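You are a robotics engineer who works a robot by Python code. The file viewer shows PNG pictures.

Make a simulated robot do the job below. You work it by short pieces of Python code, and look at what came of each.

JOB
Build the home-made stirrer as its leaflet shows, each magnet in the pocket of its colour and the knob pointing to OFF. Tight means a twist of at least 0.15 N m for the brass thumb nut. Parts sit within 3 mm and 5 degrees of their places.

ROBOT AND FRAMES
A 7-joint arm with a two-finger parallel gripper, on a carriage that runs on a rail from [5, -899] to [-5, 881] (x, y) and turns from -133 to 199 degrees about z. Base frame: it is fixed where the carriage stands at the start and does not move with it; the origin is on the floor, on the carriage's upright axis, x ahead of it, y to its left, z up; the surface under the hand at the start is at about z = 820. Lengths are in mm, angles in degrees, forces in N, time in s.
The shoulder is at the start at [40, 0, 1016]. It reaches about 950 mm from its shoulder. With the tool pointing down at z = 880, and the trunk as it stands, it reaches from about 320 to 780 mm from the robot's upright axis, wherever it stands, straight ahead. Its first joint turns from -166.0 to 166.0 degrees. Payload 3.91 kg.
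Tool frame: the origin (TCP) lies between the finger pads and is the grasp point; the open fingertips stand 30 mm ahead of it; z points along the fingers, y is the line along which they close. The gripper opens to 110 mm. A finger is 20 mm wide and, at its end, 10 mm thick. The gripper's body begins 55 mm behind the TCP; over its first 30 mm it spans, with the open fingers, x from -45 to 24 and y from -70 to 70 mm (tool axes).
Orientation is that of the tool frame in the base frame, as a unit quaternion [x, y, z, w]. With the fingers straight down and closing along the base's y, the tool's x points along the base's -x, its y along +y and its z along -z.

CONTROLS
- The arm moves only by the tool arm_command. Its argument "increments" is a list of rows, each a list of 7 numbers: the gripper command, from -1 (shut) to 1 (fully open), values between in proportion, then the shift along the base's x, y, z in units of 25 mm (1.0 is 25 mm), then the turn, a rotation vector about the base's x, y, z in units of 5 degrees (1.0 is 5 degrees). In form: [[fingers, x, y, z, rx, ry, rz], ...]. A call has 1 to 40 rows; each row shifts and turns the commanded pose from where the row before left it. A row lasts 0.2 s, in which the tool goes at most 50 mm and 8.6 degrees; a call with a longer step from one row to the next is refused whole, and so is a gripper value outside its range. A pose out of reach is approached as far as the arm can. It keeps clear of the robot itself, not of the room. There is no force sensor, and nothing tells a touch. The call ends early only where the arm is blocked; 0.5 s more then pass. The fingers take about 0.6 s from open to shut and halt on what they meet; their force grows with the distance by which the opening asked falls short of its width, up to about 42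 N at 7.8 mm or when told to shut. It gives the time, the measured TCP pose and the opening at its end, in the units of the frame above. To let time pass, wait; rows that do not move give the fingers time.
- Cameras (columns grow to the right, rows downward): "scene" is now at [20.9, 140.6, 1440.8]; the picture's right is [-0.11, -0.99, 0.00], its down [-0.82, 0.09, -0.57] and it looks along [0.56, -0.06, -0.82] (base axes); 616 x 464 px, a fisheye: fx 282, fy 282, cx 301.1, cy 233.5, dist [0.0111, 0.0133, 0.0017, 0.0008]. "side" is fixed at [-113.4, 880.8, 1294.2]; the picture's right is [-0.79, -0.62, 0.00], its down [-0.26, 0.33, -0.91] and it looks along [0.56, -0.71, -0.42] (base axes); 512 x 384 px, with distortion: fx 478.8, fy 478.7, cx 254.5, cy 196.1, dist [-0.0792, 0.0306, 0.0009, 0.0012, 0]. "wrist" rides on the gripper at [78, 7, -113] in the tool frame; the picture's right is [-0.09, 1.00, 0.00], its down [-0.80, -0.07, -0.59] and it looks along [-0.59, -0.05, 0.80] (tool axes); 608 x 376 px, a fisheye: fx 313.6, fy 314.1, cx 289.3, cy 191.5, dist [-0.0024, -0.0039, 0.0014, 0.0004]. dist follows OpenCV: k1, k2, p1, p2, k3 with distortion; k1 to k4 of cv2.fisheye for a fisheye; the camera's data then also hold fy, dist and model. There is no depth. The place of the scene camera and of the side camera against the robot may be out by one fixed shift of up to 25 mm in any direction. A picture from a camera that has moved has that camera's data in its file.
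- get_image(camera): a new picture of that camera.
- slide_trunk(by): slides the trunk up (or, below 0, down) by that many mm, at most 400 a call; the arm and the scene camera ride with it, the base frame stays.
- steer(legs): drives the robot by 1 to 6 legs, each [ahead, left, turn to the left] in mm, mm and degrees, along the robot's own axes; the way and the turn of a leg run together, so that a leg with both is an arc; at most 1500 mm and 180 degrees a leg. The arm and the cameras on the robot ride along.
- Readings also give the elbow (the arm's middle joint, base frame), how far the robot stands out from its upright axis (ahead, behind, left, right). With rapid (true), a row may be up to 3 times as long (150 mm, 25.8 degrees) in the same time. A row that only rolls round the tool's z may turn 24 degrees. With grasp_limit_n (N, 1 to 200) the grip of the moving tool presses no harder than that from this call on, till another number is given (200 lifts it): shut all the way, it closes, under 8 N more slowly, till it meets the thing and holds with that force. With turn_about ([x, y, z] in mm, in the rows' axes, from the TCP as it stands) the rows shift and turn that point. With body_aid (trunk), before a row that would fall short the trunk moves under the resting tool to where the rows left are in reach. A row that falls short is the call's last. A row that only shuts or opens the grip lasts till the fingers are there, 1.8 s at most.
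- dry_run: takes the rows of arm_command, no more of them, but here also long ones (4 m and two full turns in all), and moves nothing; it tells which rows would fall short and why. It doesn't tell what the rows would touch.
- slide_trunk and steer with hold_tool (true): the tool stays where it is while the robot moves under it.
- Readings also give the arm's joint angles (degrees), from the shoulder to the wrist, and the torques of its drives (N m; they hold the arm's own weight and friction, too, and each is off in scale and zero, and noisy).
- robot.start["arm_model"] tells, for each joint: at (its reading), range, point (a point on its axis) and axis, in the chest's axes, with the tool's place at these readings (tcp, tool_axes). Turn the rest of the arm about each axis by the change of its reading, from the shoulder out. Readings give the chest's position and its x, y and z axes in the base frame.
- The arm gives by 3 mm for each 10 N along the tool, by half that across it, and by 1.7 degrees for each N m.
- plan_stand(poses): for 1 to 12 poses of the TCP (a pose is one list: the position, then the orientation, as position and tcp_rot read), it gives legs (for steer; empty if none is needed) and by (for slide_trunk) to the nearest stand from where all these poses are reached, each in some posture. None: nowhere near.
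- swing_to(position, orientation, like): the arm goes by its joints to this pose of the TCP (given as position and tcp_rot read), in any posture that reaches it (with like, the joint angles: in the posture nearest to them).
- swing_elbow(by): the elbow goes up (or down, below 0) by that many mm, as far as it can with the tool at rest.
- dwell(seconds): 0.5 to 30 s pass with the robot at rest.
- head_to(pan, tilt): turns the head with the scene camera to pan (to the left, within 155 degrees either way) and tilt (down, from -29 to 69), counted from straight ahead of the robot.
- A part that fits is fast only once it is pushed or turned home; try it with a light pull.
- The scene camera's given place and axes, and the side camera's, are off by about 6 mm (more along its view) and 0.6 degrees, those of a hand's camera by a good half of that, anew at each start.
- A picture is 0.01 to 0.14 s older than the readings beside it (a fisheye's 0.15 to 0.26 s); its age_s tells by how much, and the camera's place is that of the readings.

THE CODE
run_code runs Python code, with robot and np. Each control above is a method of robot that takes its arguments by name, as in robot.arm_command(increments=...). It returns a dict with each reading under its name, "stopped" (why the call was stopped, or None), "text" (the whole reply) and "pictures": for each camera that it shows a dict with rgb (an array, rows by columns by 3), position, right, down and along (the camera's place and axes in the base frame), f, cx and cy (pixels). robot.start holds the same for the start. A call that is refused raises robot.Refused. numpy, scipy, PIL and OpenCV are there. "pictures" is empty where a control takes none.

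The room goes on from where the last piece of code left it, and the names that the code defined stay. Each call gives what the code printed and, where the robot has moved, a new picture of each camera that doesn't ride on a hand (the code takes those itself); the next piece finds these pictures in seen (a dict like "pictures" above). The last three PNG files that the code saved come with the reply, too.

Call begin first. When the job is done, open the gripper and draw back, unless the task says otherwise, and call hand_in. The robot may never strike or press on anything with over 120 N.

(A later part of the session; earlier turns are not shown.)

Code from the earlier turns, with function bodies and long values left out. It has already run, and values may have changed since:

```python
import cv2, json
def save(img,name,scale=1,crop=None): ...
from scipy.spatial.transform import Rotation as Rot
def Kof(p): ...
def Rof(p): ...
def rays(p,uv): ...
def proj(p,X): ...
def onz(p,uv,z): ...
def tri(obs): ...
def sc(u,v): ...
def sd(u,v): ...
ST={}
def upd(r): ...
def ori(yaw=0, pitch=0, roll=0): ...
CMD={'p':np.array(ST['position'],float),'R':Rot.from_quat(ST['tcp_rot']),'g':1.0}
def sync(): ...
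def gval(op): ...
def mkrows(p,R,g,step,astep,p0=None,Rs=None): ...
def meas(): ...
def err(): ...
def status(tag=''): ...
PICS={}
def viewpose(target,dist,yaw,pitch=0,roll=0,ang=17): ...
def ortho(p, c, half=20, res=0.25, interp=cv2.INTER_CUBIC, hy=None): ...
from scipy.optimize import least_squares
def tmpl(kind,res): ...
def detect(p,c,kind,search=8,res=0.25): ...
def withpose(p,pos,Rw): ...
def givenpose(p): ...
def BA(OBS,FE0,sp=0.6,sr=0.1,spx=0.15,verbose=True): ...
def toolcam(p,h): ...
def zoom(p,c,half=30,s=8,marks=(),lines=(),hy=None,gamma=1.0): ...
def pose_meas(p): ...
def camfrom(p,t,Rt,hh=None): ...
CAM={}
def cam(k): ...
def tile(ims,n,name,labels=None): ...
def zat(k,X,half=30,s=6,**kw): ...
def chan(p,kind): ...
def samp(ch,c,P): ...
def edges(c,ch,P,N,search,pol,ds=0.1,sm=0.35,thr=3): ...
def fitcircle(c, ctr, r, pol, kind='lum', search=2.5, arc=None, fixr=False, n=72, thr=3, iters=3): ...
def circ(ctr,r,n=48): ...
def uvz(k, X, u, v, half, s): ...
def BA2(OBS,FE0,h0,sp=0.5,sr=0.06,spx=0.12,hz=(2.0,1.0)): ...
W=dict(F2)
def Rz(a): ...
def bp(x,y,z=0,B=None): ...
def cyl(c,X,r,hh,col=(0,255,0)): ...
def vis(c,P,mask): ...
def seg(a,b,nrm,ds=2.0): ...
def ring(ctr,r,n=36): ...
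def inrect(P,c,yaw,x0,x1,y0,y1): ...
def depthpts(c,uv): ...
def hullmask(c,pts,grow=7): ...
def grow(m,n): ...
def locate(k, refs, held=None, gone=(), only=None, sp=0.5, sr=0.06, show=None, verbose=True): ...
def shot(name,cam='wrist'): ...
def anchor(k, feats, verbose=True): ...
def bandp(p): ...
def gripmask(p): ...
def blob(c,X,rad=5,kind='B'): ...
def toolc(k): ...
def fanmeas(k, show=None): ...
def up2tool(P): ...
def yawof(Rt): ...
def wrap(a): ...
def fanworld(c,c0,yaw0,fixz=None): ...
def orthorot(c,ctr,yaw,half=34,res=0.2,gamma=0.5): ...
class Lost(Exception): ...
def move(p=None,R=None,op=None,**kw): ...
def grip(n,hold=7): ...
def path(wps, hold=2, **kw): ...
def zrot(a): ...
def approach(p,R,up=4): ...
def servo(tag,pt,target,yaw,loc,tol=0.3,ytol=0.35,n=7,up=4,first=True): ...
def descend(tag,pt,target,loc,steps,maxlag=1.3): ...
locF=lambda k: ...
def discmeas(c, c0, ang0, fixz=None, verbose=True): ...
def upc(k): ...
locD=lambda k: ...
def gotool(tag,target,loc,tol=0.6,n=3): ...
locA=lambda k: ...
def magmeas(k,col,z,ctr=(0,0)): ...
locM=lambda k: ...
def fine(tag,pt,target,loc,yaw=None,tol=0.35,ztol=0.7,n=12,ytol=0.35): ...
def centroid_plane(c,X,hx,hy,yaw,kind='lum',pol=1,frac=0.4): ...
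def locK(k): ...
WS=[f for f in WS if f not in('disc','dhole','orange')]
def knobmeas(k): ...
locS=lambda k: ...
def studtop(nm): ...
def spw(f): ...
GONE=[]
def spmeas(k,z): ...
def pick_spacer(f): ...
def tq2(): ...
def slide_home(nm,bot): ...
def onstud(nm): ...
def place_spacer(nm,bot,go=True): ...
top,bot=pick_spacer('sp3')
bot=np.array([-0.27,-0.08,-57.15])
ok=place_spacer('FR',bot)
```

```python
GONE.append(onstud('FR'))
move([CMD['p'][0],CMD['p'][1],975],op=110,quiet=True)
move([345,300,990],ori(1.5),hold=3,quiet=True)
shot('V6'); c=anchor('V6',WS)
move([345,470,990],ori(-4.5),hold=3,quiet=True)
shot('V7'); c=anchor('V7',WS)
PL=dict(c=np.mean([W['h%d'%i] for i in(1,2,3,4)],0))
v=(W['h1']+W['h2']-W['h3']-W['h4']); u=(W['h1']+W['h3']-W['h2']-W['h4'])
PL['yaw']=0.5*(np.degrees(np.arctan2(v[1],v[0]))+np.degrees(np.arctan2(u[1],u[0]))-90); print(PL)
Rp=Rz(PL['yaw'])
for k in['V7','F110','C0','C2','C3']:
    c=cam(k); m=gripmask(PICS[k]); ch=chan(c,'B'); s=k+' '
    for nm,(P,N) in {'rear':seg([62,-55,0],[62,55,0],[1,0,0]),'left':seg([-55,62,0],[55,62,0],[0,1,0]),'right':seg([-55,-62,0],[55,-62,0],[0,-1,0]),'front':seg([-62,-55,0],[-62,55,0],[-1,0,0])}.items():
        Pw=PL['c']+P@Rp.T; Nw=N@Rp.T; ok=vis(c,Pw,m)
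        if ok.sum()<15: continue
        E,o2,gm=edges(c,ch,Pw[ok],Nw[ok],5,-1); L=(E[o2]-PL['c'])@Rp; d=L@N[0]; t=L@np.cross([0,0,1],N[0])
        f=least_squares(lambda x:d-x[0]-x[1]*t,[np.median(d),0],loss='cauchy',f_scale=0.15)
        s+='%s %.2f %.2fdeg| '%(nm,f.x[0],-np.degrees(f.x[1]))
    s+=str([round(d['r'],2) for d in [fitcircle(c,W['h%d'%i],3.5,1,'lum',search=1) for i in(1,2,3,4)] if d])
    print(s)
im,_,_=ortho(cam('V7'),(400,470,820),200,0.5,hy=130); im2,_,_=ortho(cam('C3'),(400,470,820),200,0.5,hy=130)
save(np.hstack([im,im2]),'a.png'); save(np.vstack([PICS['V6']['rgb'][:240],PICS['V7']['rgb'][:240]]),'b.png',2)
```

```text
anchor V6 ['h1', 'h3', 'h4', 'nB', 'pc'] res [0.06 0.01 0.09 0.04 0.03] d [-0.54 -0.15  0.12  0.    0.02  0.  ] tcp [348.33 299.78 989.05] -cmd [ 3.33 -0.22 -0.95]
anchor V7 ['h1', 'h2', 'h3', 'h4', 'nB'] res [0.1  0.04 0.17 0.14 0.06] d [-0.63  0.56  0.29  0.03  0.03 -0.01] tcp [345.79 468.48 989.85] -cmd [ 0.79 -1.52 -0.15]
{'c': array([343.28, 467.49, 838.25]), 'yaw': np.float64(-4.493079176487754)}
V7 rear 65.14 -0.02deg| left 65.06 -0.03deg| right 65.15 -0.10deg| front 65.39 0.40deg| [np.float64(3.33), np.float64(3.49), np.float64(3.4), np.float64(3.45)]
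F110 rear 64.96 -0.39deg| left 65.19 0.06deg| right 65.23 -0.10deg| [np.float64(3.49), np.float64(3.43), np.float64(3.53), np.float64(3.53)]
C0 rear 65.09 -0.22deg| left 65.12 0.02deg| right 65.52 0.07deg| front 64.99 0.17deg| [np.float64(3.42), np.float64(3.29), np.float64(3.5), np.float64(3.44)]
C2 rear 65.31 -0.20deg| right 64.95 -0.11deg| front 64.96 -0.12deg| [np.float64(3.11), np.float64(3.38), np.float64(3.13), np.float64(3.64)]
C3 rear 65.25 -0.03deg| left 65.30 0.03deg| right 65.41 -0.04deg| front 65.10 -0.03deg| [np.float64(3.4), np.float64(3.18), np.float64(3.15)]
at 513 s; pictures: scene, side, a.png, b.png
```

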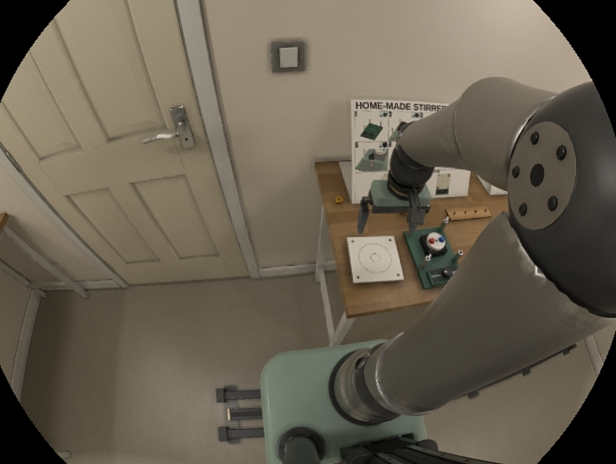

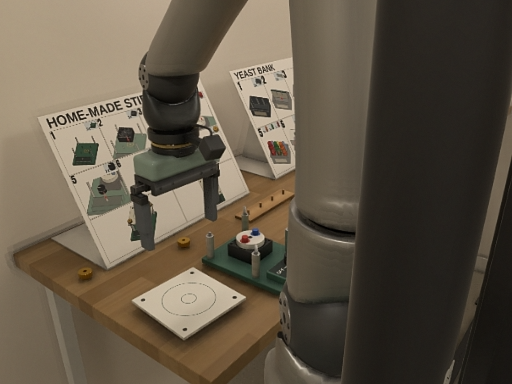

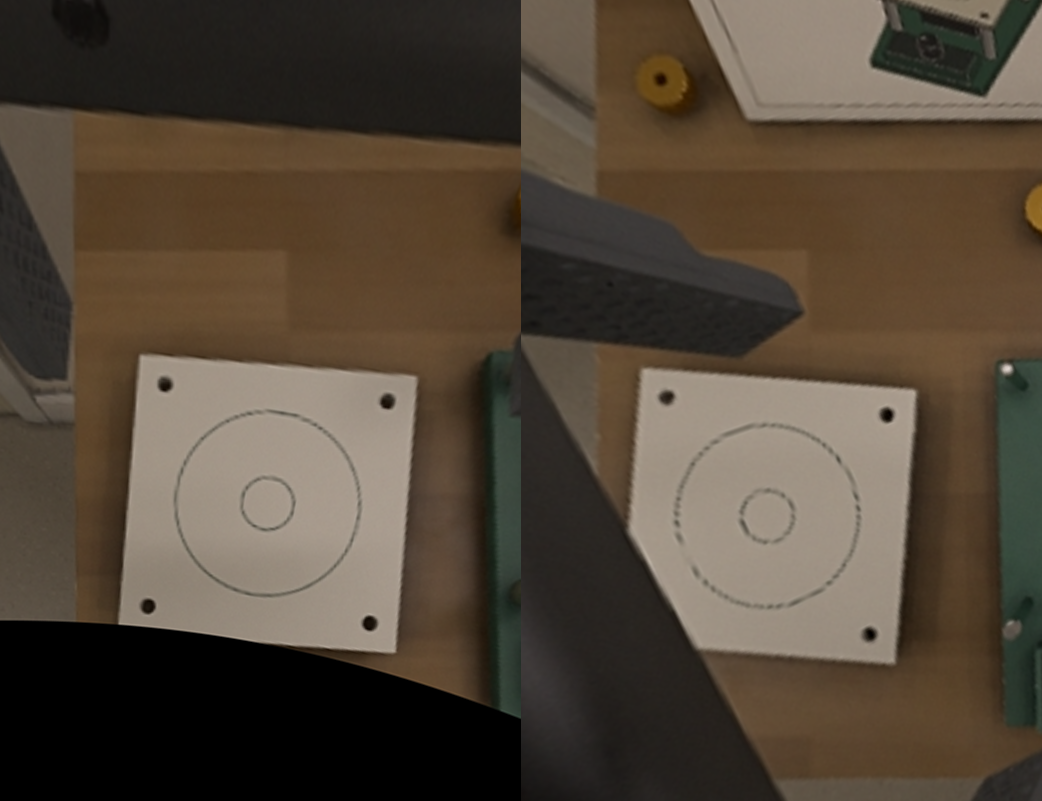

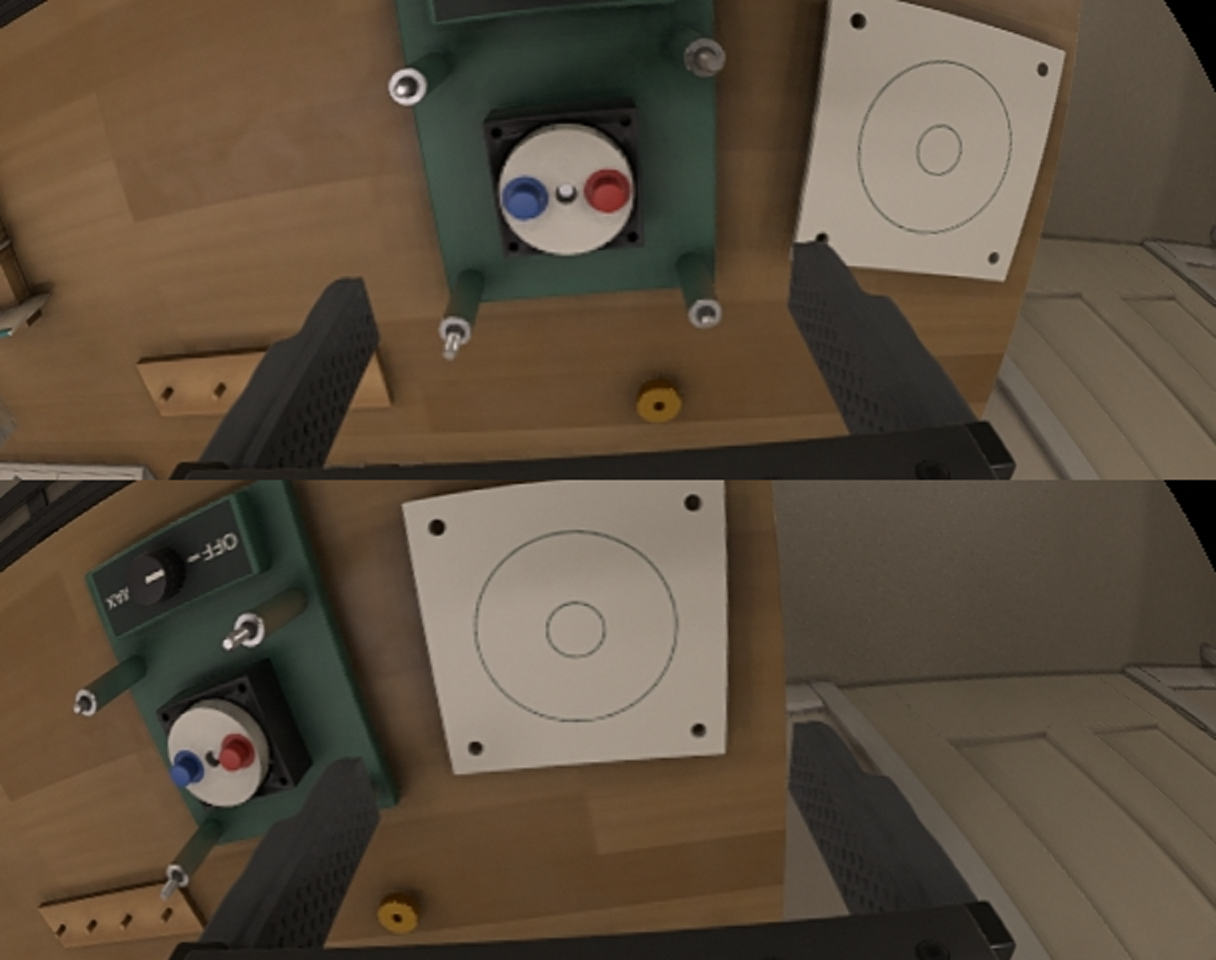

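```python
def toolplane(p,x,y0,y1,z0,z1,res=0.1,gamma=0.6):
    tc=camfrom(p,np.zeros(3),Rot.identity()); ys=np.arange(y0,y1,res); zs=np.arange(z1,z0,-res); Z,Y=np.meshgrid(zs,ys,indexing='ij')
    uv=proj(tc,np.c_[np.full(Y.size,x),Y.ravel(),Z.ravel()]).astype(np.float32).reshape(Y.shape+(2,))
    im=cv2.remap(p['rgb'],uv[...,0],uv[...,1],cv2.INTER_CUBIC); im=np.ascontiguousarray((255*(im/255.)**gamma).astype(np.uint8))
    for y in range(int(np.ceil(y0/5))*5,int(y1),5):
        u=int((y-y0)/res); cv2.line(im,(u,0),(u,im.shape[0]),(0,255,0) if y%10==0 else (0,120,0),1)
        if y%10==0: cv2.putText(im,str(y),(u+2,12),0,0.4,(255,255,0),1)
    for z in range(int(np.ceil(z0/10))*10,int(z1),10):
        v=int((z1-z)/res); cv2.line(im,(0,v),(im.shape[1],v),(0,160,0),1); cv2.putText(im,str(z),(2,v-2),0,0.4,(255,255,0),1)
    return im
save(toolplane(PICS['F0'],10,-30,30,-60,36,0.1),'a.png')
save(toolplane(PICS['F0'],24,-80,80,-100,-40,0.125),'b.png')
r=upd(robot.head_to(pan=0,tilt=35))
move([330,690,1100],ori(0),op=10,quiet=True)
move([330,700,1190],hold=3)
p=shot('SC1','scene'); save(zoom(p,proj(p,[330,700,1250])[0],90,5),'c.png')
```

```text
t 519.1 pos [330.7, 700.4, 1189.0] op 21.9 err [ 0.7  0.4 -1. ] [0.11 0.   0.23] q [33.4, -17.6, 46.5, 107.0, 12.8, 85.4, 10.1] stopped None
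at 519 s; pictures: scene, side, a.png, b.png, c.png
```

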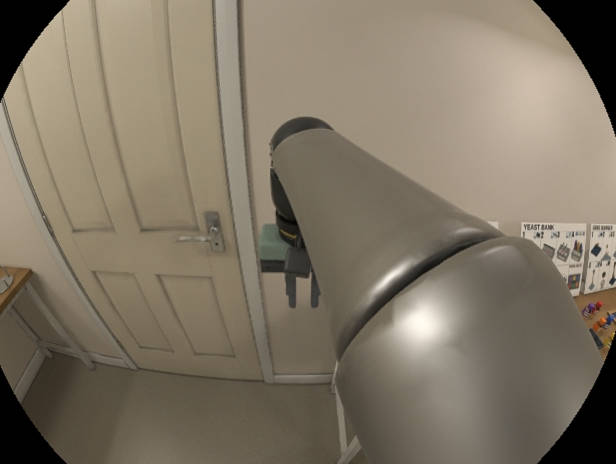

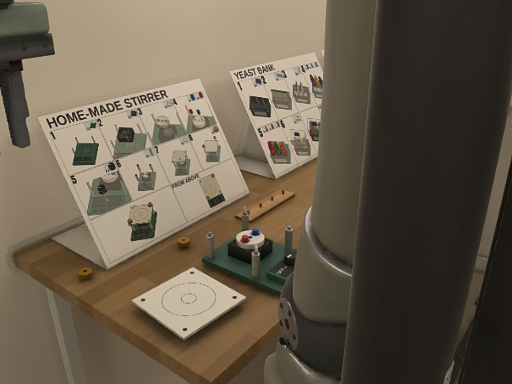

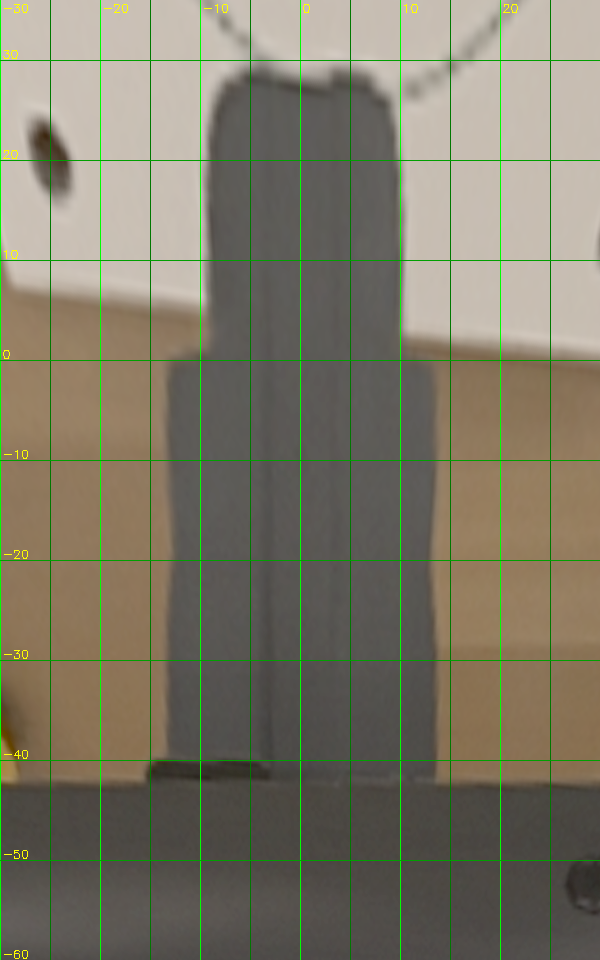

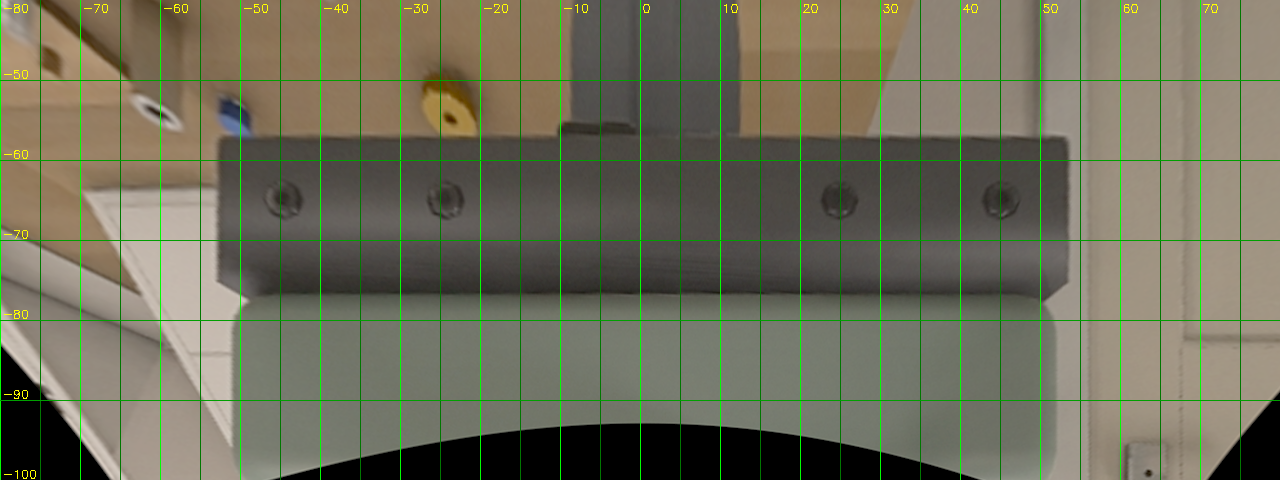

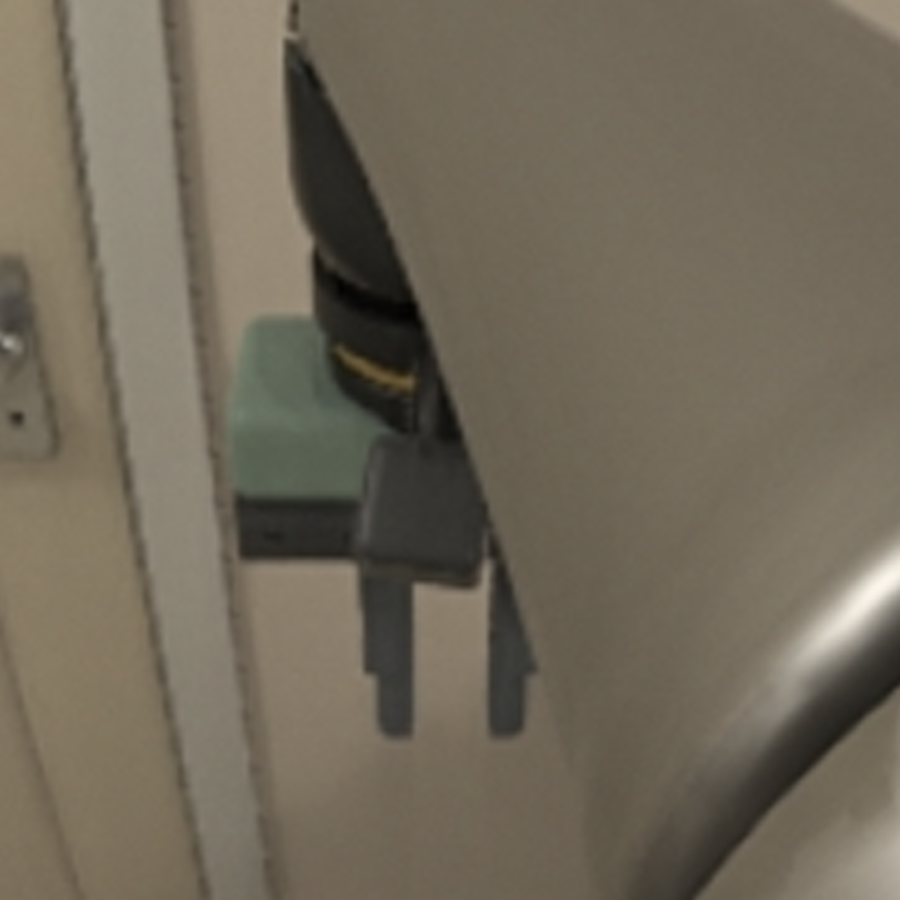

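```python
Rh=ori(-4.5,0,-90); print(Rh.as_matrix())
poses=[[355,640,837]+list(Rh.as_quat()),[349,542,837]+list(Rh.as_quat()),[349,542,910]+list(Rh.as_quat()),[353,369,910]+list(ori(1.5,0,-90).as_quat()),[353,369,882]+list(ori(1.5,0,-90).as_quat())]
poses=[[float(x) for x in p] for p in poses]
print(robot.plan_stand(poses=poses)['text'])
AM=robot.start['arm_model']
def fk(q):
    T=np.eye(4); pts=[]
    for a,p,q0,qq in zip(AM['axis'],AM['point'],AM['at'],q):
        a=np.array(a)/np.linalg.norm(a); R=Rot.from_rotvec(a*np.radians(qq-q0)).as_matrix(); M=np.eye(4); M[:3,:3]=R; M[:3,3]=np.array(p)-R@np.array(p)
        pts.append((T@np.r_[p,1])[:3]); T=T@M
    return (T@np.r_[AM['tcp'],1])[:3],T[:3,:3]@np.array(AM['tool_axes']).T,pts
def ik(P,R,chest,q0):
    rg=np.array(AM['range'])
    def f(q):
        p,Rm,_=fk(q); return np.r_[p+chest-P,300*(Rot.from_matrix(Rm)*R.inv()).as_rotvec(),0.02*(q[2]-q0[2])]
    s=least_squares(f,np.clip(q0,rg[:,0]+1,rg[:,1]-1),bounds=(rg[:,0],rg[:,1])); return s.x,np.linalg.norm(s.fun[:6])
for cy in(556,680,780):
    q=np.array([-20,30,0,120,-90,80,-60.])
    for p in poses:
        best=None
        for q0 in([-20,30,0,120,-90,80,-60.],[-20,30,0,120,90,-80,100.],[-20,30,0,120,90,80,0.],[-20,30,0,120,-90,-80,0.]):
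            qq,e=ik(np.array(p[:3]),Rot.from_quat(p[3:]),np.array([-4,cy,1015]),np.array(q0))
            if e<1 and best is None: best=qq
        print(cy,p[:3],None if best is None else best.round(0))
```

```text
[[-1.    0.   -0.08]
 [ 0.08  0.   -1.  ]
 [-0.   -1.   -0.  ]]
legs: []
by: 0.0
556 [355.0, 640.0, 837.0] [-41.  58.  -0. 112. -45.  97.  83.]
556 [349.0, 542.0, 837.0] [-30.  56.  -0. 123. -55.  91.  89.]
556 [349.0, 542.0, 910.0] [-30.  44.  -0. 128. -56.  95.  83.]
556 [353.0, 369.0, 910.0] [ -3.  42.  -0. 139. -88.  90.  91.]
556 [353.0, 369.0, 882.0] [ -3.  47.  -0. 137. -88.  90.  95.]
680 [355.0, 640.0, 837.0] [-26.  56.  -0. 124. -59.  90.  90.]
680 [349.0, 542.0, 837.0] [-11.  56.  -0. 130. -74.  88.  96.]
680 [349.0, 542.0, 910.0] [-11.  43.  -0. 135. -74.  91.  88.]
680 [353.0, 369.0, 910.0] [  19.   43.   -0.  136. -110.   90.   89.]
680 [353.0, 369.0, 882.0] [  19.   48.   -0.  135. -110.   91.   92.]
780 [355.0, 640.0, 837.0] [-11.  56.  -0. 129. -75.  89.  95.]
780 [349.0, 542.0, 837.0] [  6.  56.  -0. 131. -91.  90.  97.]
780 [349.0, 542.0, 910.0] [  6.  43.  -0. 136. -91.  90.  89.]
780 [353.0, 369.0, 910.0] [  33.   44.   -0.  129. -125.   86.   84.]
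780 [353.0, 369.0, 882.0] [  33.   49.   -0.  127. -125.   88.   87.]
at 519 s; pictures: scene, side
```

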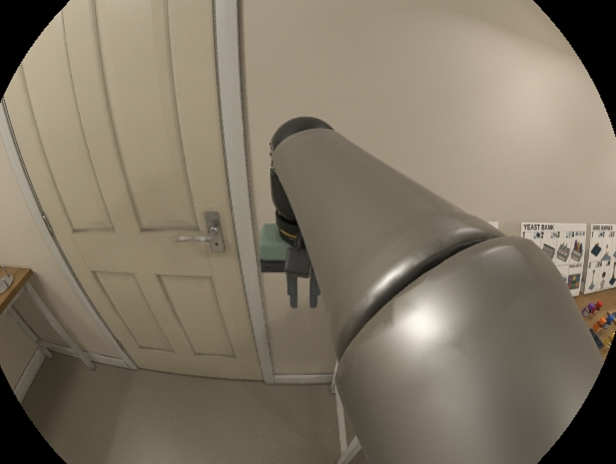

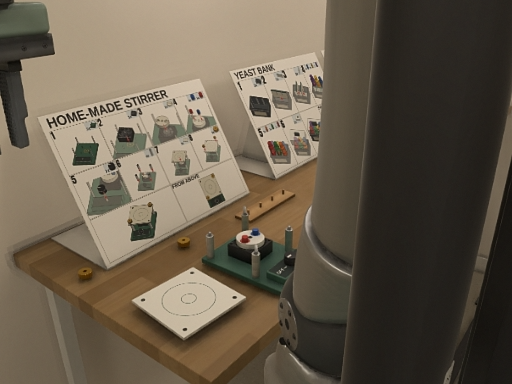

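```python
r=upd(robot.head_to(pan=-25,tilt=58))
off=np.array([1.7,-0.7,-1.1])
r=upd(robot.swing_to(position=[355,660,1020],orientation=[float(x) for x in Rh.as_quat()],like=[-41,30,0,120,-45,105,70])); print(r['text'])
CMD['p']=np.array([355,660,1020.]); CMD['R']=Rh
move([355,640,900],op=30,step=15,hold=2)
shot('Hh0')
move([355,620,837],step=10,hold=3)
shot('Hh1')
def hview(k): return np.rot90(PICS[k]['rgb'][:245],k=-1)
save(np.hstack([hview('Hh0'),hview('Hh1')]),'a.png',2)
```

```text
time: 524.0
position: [354.8, 660.8, 1019.3]
tcp_rot: [0.028, 0.707, -0.706, -0.028]
opening: 9.5
joint angles: [-44.4, 33.6, -1.4, 116.0, -46.7, 111.4, 67.7]
joint torques: [-1.11, -17.91, -0.82, -3.77, -0.63, 1.02, 0.1]
elbow: [211.7, 724.3, 1308.6]
trunk travel left (down, up): [-461.0, 129.0]
robot x, y, heading: [-1.4, 555.7, -0.6]
stands out: [426.0, 209.0, 538.0, 1665.0]
chest position: [-4.4, 554.6, 1015.8]
chest axes: [[1.0, -0.0075, 0.0002], [0.0075, 1.0, 0.0], [-0.0002, 0.0, 1.0]]
head pan, tilt: [-25.0, 58.1]
 t 526.3 pos [353.8, 639.8, 900.4] op 29.5 err [-1.2 -0.2  0.4] [ 0.08 -0.   -0.04] q [-46.8, 49.1, -6.1, 115.8, -43.5, 97.9, 76.2] stopped None
 t 528.4 pos [355.5, 618.7, 835.9] op 29.5 err [ 0.5 -1.3 -1.1] [ 0.08 -0.   -0.04] q [-45.3, 58.0, -6.8, 114.1, -44.0, 91.8, 80.2] stopped None
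at 528 s; pictures: scene, side, a.png
```

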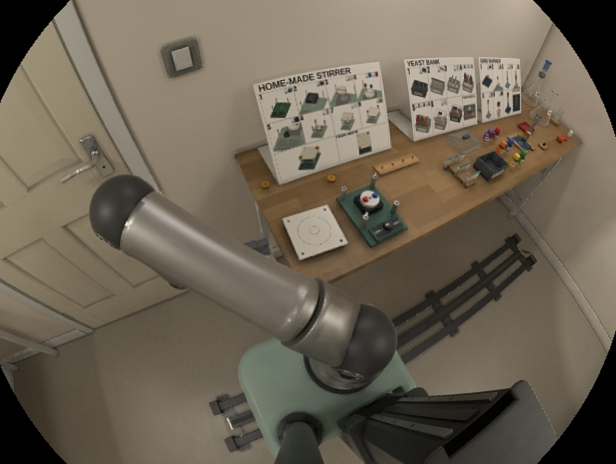

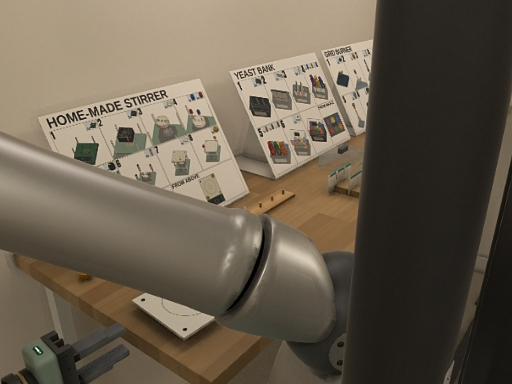

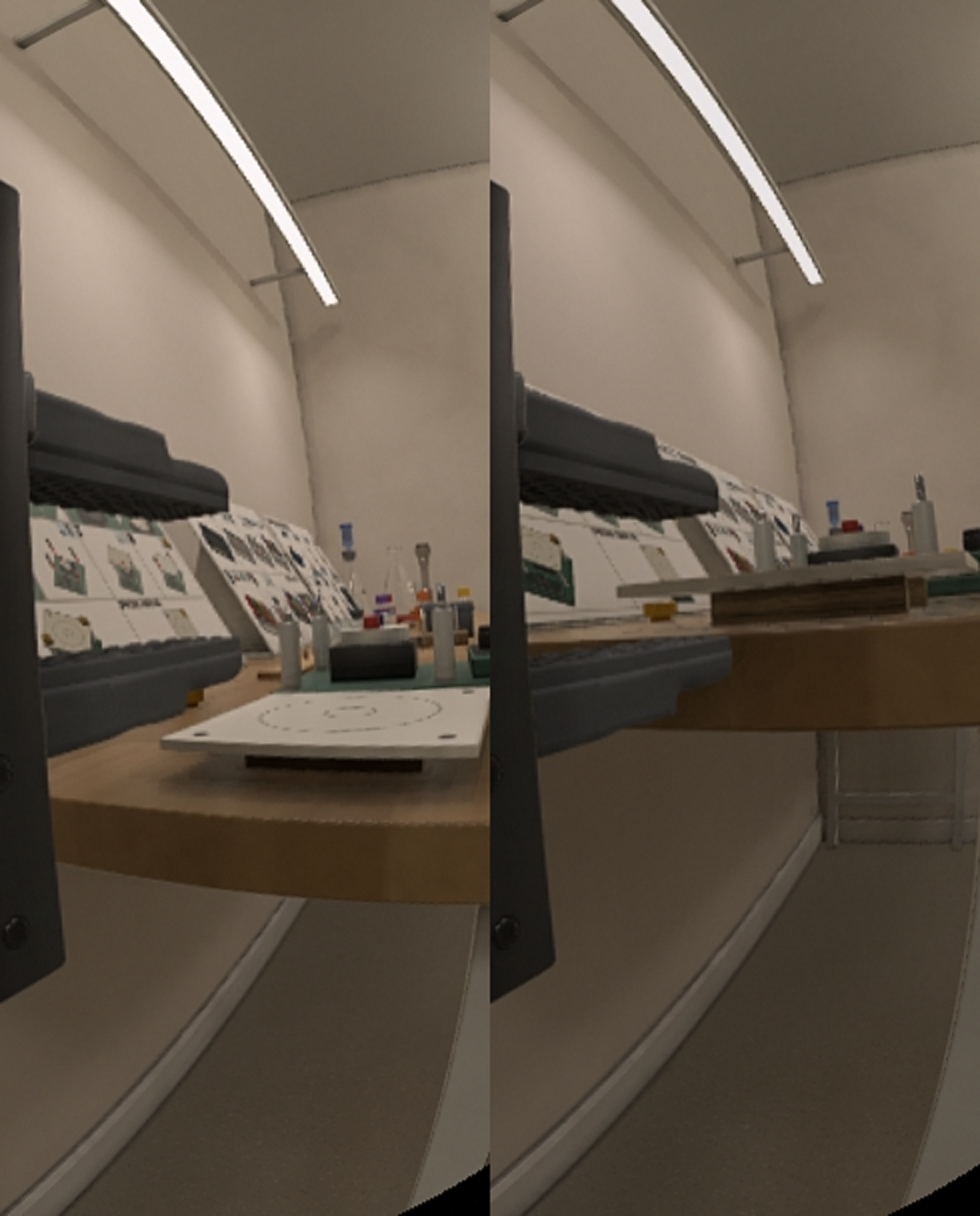

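```python
def vplane(c,org,yaw,ly,x0,x1,z0,z1,res=0.125,gamma=0.7,grid=True):
    # vertical plane at local y=ly, seen from +y: local x falls to the right
    xs=np.arange(x1,x0,-res); zs=np.arange(z1,z0,-res); Z,X=np.meshgrid(zs,xs,indexing='ij')
    P=np.c_[X.ravel(),np.full(X.size,ly),0*X.ravel()]@Rz(yaw).T+[org[0],org[1],0]; P[:,2]=Z.ravel()
    uv=proj(c,P).astype(np.float32).reshape(X.shape+(2,))
    im=cv2.remap(c['rgb'],uv[...,0],uv[...,1],cv2.INTER_CUBIC); im=np.ascontiguousarray((255*(im/255.)**gamma).astype(np.uint8))
    if grid:
        ov=im.copy()
        for x in range(int(np.ceil(x0/10))*10,int(x1),10):
            u=int(round((x1-x)/res)); cv2.line(ov,(u,0),(u,im.shape[0]),(0,255,0),1); cv2.putText(im,str(x),(u+2,12),0,0.4,(255,255,0),1)
        for z in range(int(np.ceil(z0/5))*5,int(z1),5):
            v=int(round((z1-z)/res)); cv2.line(ov,(0,v),(im.shape[1],v),(0,255,0),1); cv2.putText(im,str(z),(2,v-2),0,0.4,(255,255,0),1)
        im=cv2.addWeighted(im,0.7,ov,0.3,0)
    return im
a=vplane(cam('Hh1'),PL['c'],PL['yaw'],65,-80,80,810,850)
b=vplane(cam('Hh1'),PL['c'],PL['yaw'],40,-80,80,810,850)
d=vplane(cam('Hh0'),PL['c'],PL['yaw'],40,-80,80,810,850)
e=vplane(cam('Hh0'),PL['c'],PL['yaw'],65,-80,80,810,850)
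save(np.vstack([a,b,d,e]),'a.png')
```

```text
at 528 s; pictures: a.png
```

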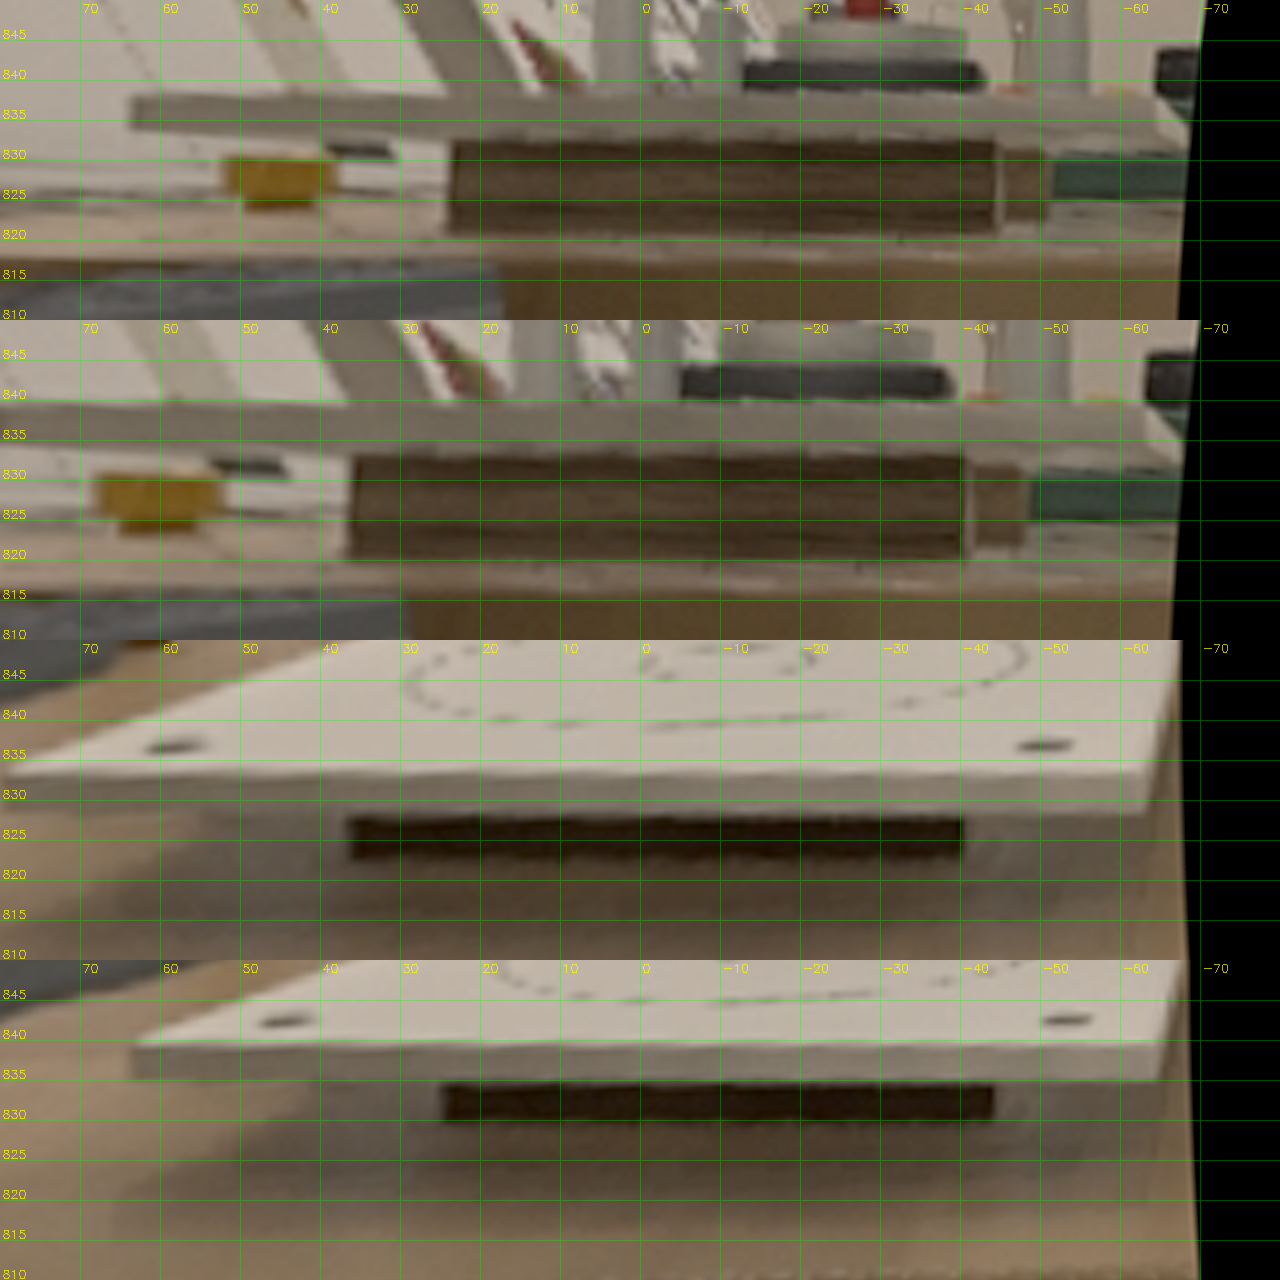

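```python
def pl(x,y,z): return np.r_[(PL['c']+Rz(PL['yaw'])@[x,y,0])[:2],z]
Rpk=ori(PL['yaw'],0,-82.5)
move(pl(-8,130,850),Rpk,op=10,step=8,hold=2)
move(pl(-8,103,843),step=5,hold=3)
shot('Hp0'); c=cam('Hp0')
def lowpad(c,s=0): return c['t']+c['Rt'].apply([0,c['op']/2,30-s])
print('pad tip',lowpad(c),(lowpad(c)-PL['c'])@Rz(PL['yaw']))
save(vplane(c,PL['c'],PL['yaw'],65,-80,80,810,860),'a.png'); save(hview('Hp0')[150:450],'b.png',3)
```

```text
t 529.7 pos [346.9, 596.6, 850.1] op 9.4 err [ 1.41 -1.11  0.1 ] [-0.2  -0.03  0.1 ] q [-43.3, 51.0, -6.4, 121.1, -45.4, 84.7, 80.6] stopped None
 t 531.6 pos [342.8, 568.9, 842.4] op 9.4 err [-0.58 -1.9  -0.6 ] [-0.28 -0.04  0.27] q [-41.9, 51.7, -7.9, 123.8, -47.7, 81.2, 82.2] stopped None
pad tip [339.76 539.66 833.76] [-9.17 71.67 -4.5 ]
at 532 s; pictures: scene, side, a.png, b.png
```

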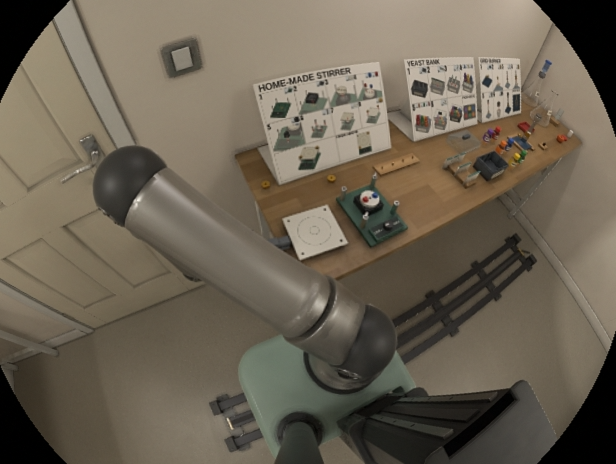

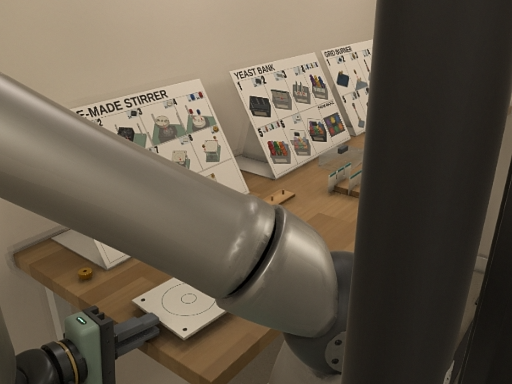

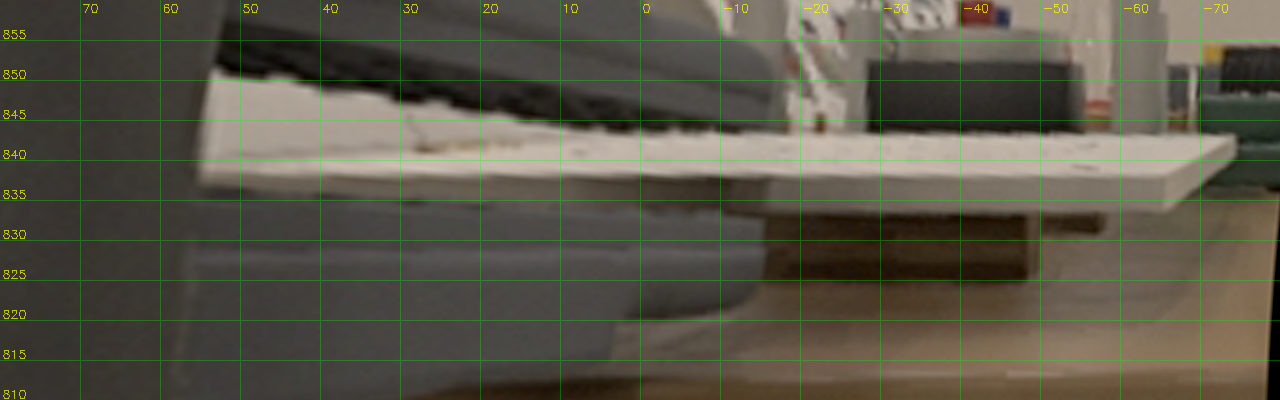

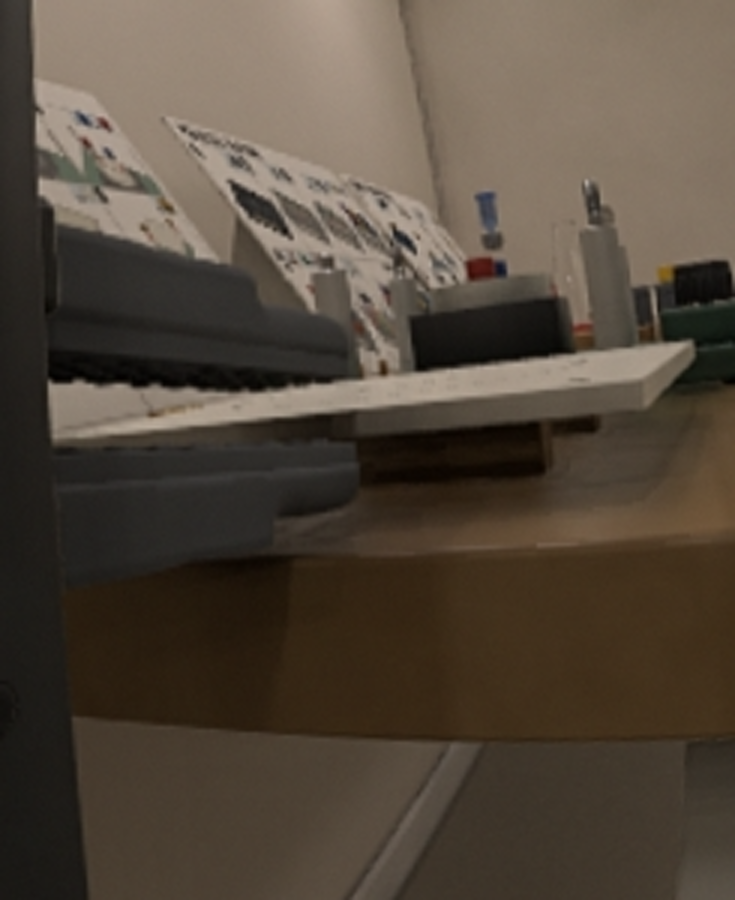

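```python
def edgeobs(c,P,N,pol,search=1.3,kind='lum',thr=2.5,mask=None):
    ch=chan(c,kind); ok=vis(c,P,gripmask(c) if mask is None else mask); P=P[ok];N=N[ok]
    if len(P)==0: return None
    E,o,gm=edges(c,ch,P,N,search,pol,sm=0.3,thr=thr); P=P[o];N=N[o];E=E[o]
    if len(P)<2: return None
    return P,N,proj(c,E)
def edgeres(c,P,N,U,T):
    # distance of the measured pixel from the projected model line (tangent T)
    a=proj(c,P); b=proj(c,P+0.5*T); t=b-a; t/=np.linalg.norm(t,axis=1)[:,None]
    return (U-a)[:,0]*t[:,1]-(U-a)[:,1]*t[:,0]
def plate_edges(x0=-62,x1=-22):
    # plate-local, z from its top face; (P,N,T,pol,weight)
    L=[]
    P,N=seg([x0,65,0],[x1,65,0],[0,0,1],1.5); L.append(('top',P,N,[1,0,0],0))
    P,N=seg([x0,65,-4],[x1,65,-4],[0,0,-1],1.5); L.append(('bot',P,N,[1,0,0],0))
    P,N=seg([-64.8,64.8,-0.9],[-64.8,64.8,-3.1],[-1,0,0],0.5); L.append(('near',P,N,[0,0,1],0))
    P,N=seg([-65,-64.5,-0.9],[-65,-64.5,-3.1],[-1,0,0],0.5); L.append(('far',P,N,[0,0,1],0))
    return L
def locP(k,verbose=True):
    p=PICS[k]; t0,R0_=pose_meas(p); x=np.zeros(6); Rp=Rz(PL['yaw'])
    def mkc(x): return camfrom(p,t0+x[:3],Rot.from_rotvec(np.radians(x[3:6]))*R0_)
    for it in range(2):
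        c=mkc(x); O=[]
        for nm,P,N,T,pol in plate_edges():
            o=edgeobs(c,PL['c']+P@Rp.T,N@Rp.T,pol,search=1.5 if it==0 else 1.0)
            if o is not None: O.append((nm,)+o+(Rp@np.array(T,float),))
        f=lambda x:np.concatenate([edgeres(mkc(x),P,N,U,T)/(0.25*np.sqrt(len(P))) for nm,P,N,U,T in O]+[x[:3]/0.45,x[3:]/0.06])
        x=least_squares(f,x,loss='soft_l1',x_scale=[1,1,1,.2,.2,.2]).x
    c=mkc(x); CAM[k]=c
    if verbose: print(k,'d',x,{nm:round(float(np.median(edgeres(c,P,N,U,T))),2) for nm,P,N,U,T in O})
    return c
def padinfo(c):
    P=lowpad(c); L=(P-PL['c'])@Rz(PL['yaw']); pitch=np.degrees(-np.arcsin(c['Rt'].apply([0,0,1])[2]))
    print('   pad tip local %.2f %.2f z %.2f pitch %.2f'%(L[0],L[1],P[2],pitch),'tq',ST['joint torques']); return np.r_[L[:2],P[2]]
c=locP('Hp0'); L=padinfo(c)
move(CMD['p']+Rz(PL['yaw'])@[-8-L[0],68-L[1],831.0-L[2]],step=2,hold=2,quiet=True)
shot('Hp1'); c=locP('Hp1'); L=padinfo(c)
move(CMD['p']+Rz(PL['yaw'])@[0,60-L[1],0.6*(830.9-L[2])],step=2,hold=2,quiet=True)
shot('Hp2'); c=locP('Hp2'); L=padinfo(c)
save(vplane(c,PL['c'],PL['yaw'],65,-80,80,810,860),'a.png'); save(hview('Hp2')[150:450],'b.png',3)
```

```text
Hp0 d [ 0.63 -0.06  0.43 -0.    0.   -0.02] {'top': -0.53, 'bot': 0.64, 'near': -0.2, 'far': 0.13}
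   pad tip local -8.55 71.65 z 834.19 pitch 7.34 tq [-1.65, -18.23, -2.39, -1.04, -0.39, 1.14, 0.12]
Hp1 d [ 0.77 -0.02 -0.47  0.   -0.01 -0.03] {'top': -0.65, 'bot': 0.62, 'near': -0.15, 'far': 0.2}
   pad tip local -7.75 68.26 z 830.00 pitch 7.29 tq [-1.34, -18.51, -2.08, -0.75, -0.39, 1.11, 0.06]
Hp2 d [-0.28 -0.04 -0.54  0.   -0.   -0.07] {'top': -0.68, 'bot': 0.64, 'near': -0.04, 'far': 0.32}
   pad tip local -7.26 60.68 z 830.97 pitch 7.31 tq [-1.78, -18.54, -2.34, -0.43, -0.37, 1.11, 0.07]
at 534 s; pictures: scene, side, a.png, b.png
```

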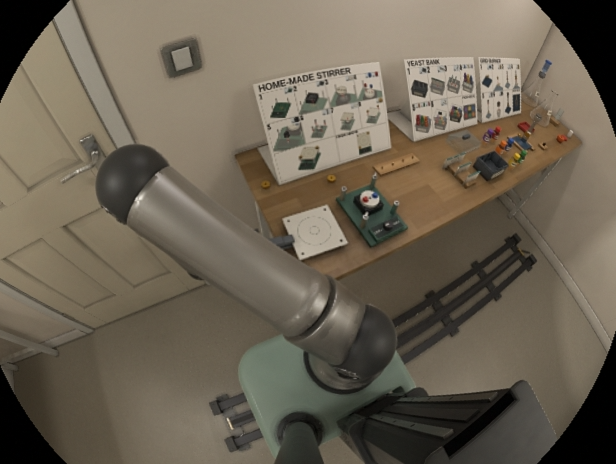

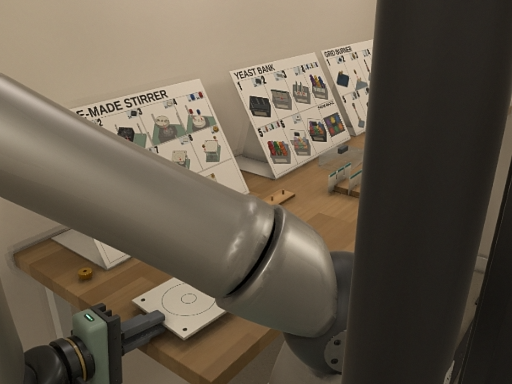

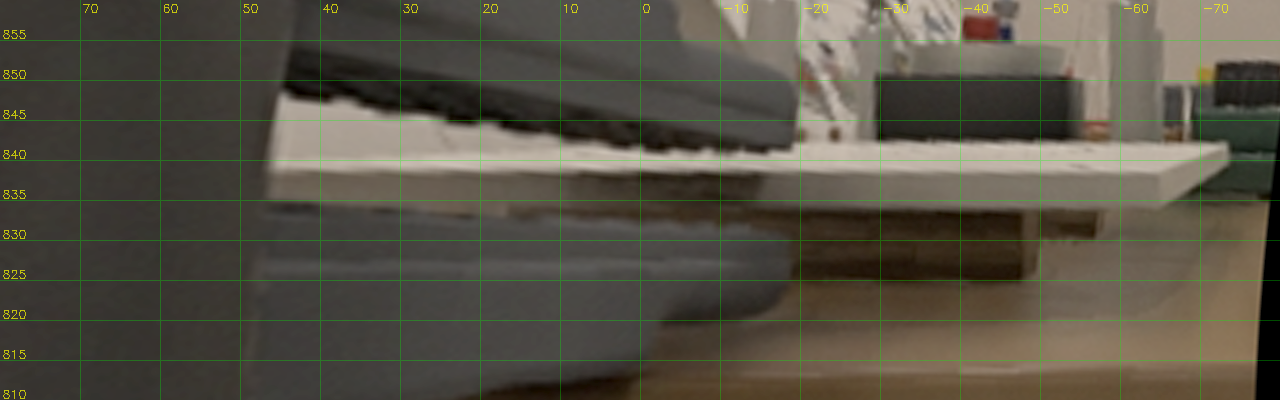

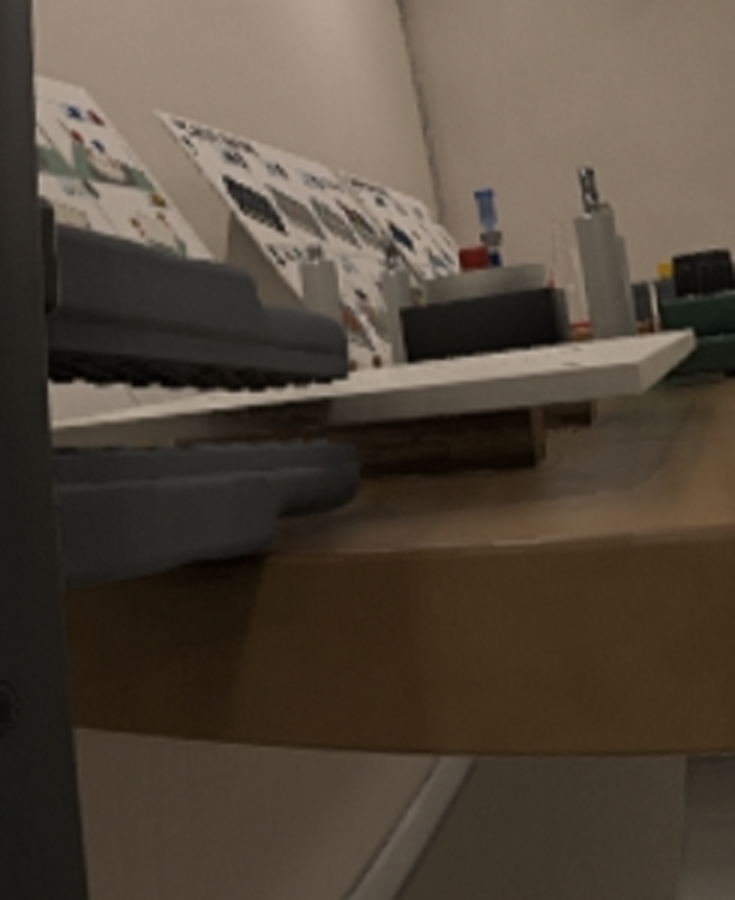

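```python
shot('SC2','scene')
for i,ly in enumerate([54,49,45]):
    move(CMD['p']+Rz(PL['yaw'])@[0,ly-L[1],0.5*(830.6-L[2])],step=2,hold=2,quiet=True)
    shot('Hp%d'%(3+i)); c=locP('Hp%d'%(3+i)); L=padinfo(c)
shot('SC3','scene')
save(vplane(c,PL['c'],PL['yaw'],65,-80,80,810,860),'a.png'); save(hview('Hp5')[150:450],'b.png',3)
tile([zoom(PICS[k],(315,232),45,6) for k in('SC2','SC3')],2,'c.png')
```

```text
Hp3 d [ 0.46 -0.06  0.05 -0.   -0.   -0.03] {'top': -0.68, 'bot': 0.7, 'near': -0.13, 'far': 0.3}
   pad tip local -7.11 55.33 z 830.77 pitch 7.39 tq [-1.54, -17.93, -2.21, -0.86, -0.41, 1.11, 0.1]
Hp4 d [ 0.27 -0.03 -0.94  0.   -0.   -0.08] {'top': -0.74, 'bot': 0.74, 'near': -0.34, 'far': 0.3}
   pad tip local -7.33 48.87 z 830.94 pitch 7.32 tq [-1.15, -18.12, -2.73, -0.52, -0.36, 1.14, 0.1]
Hp5 d [ 0.56 -0.04 -0.6   0.    0.   -0.05] {'top': -0.77, 'bot': 0.75, 'near': -0.26, 'far': 0.3}
   pad tip local -7.67 46.36 z 831.00 pitch 7.36 tq [-1.76, -17.94, -2.56, -0.63, -0.42, 1.14, 0.09]
at 538 s; pictures: scene, side, a.png, b.png, c.png
```

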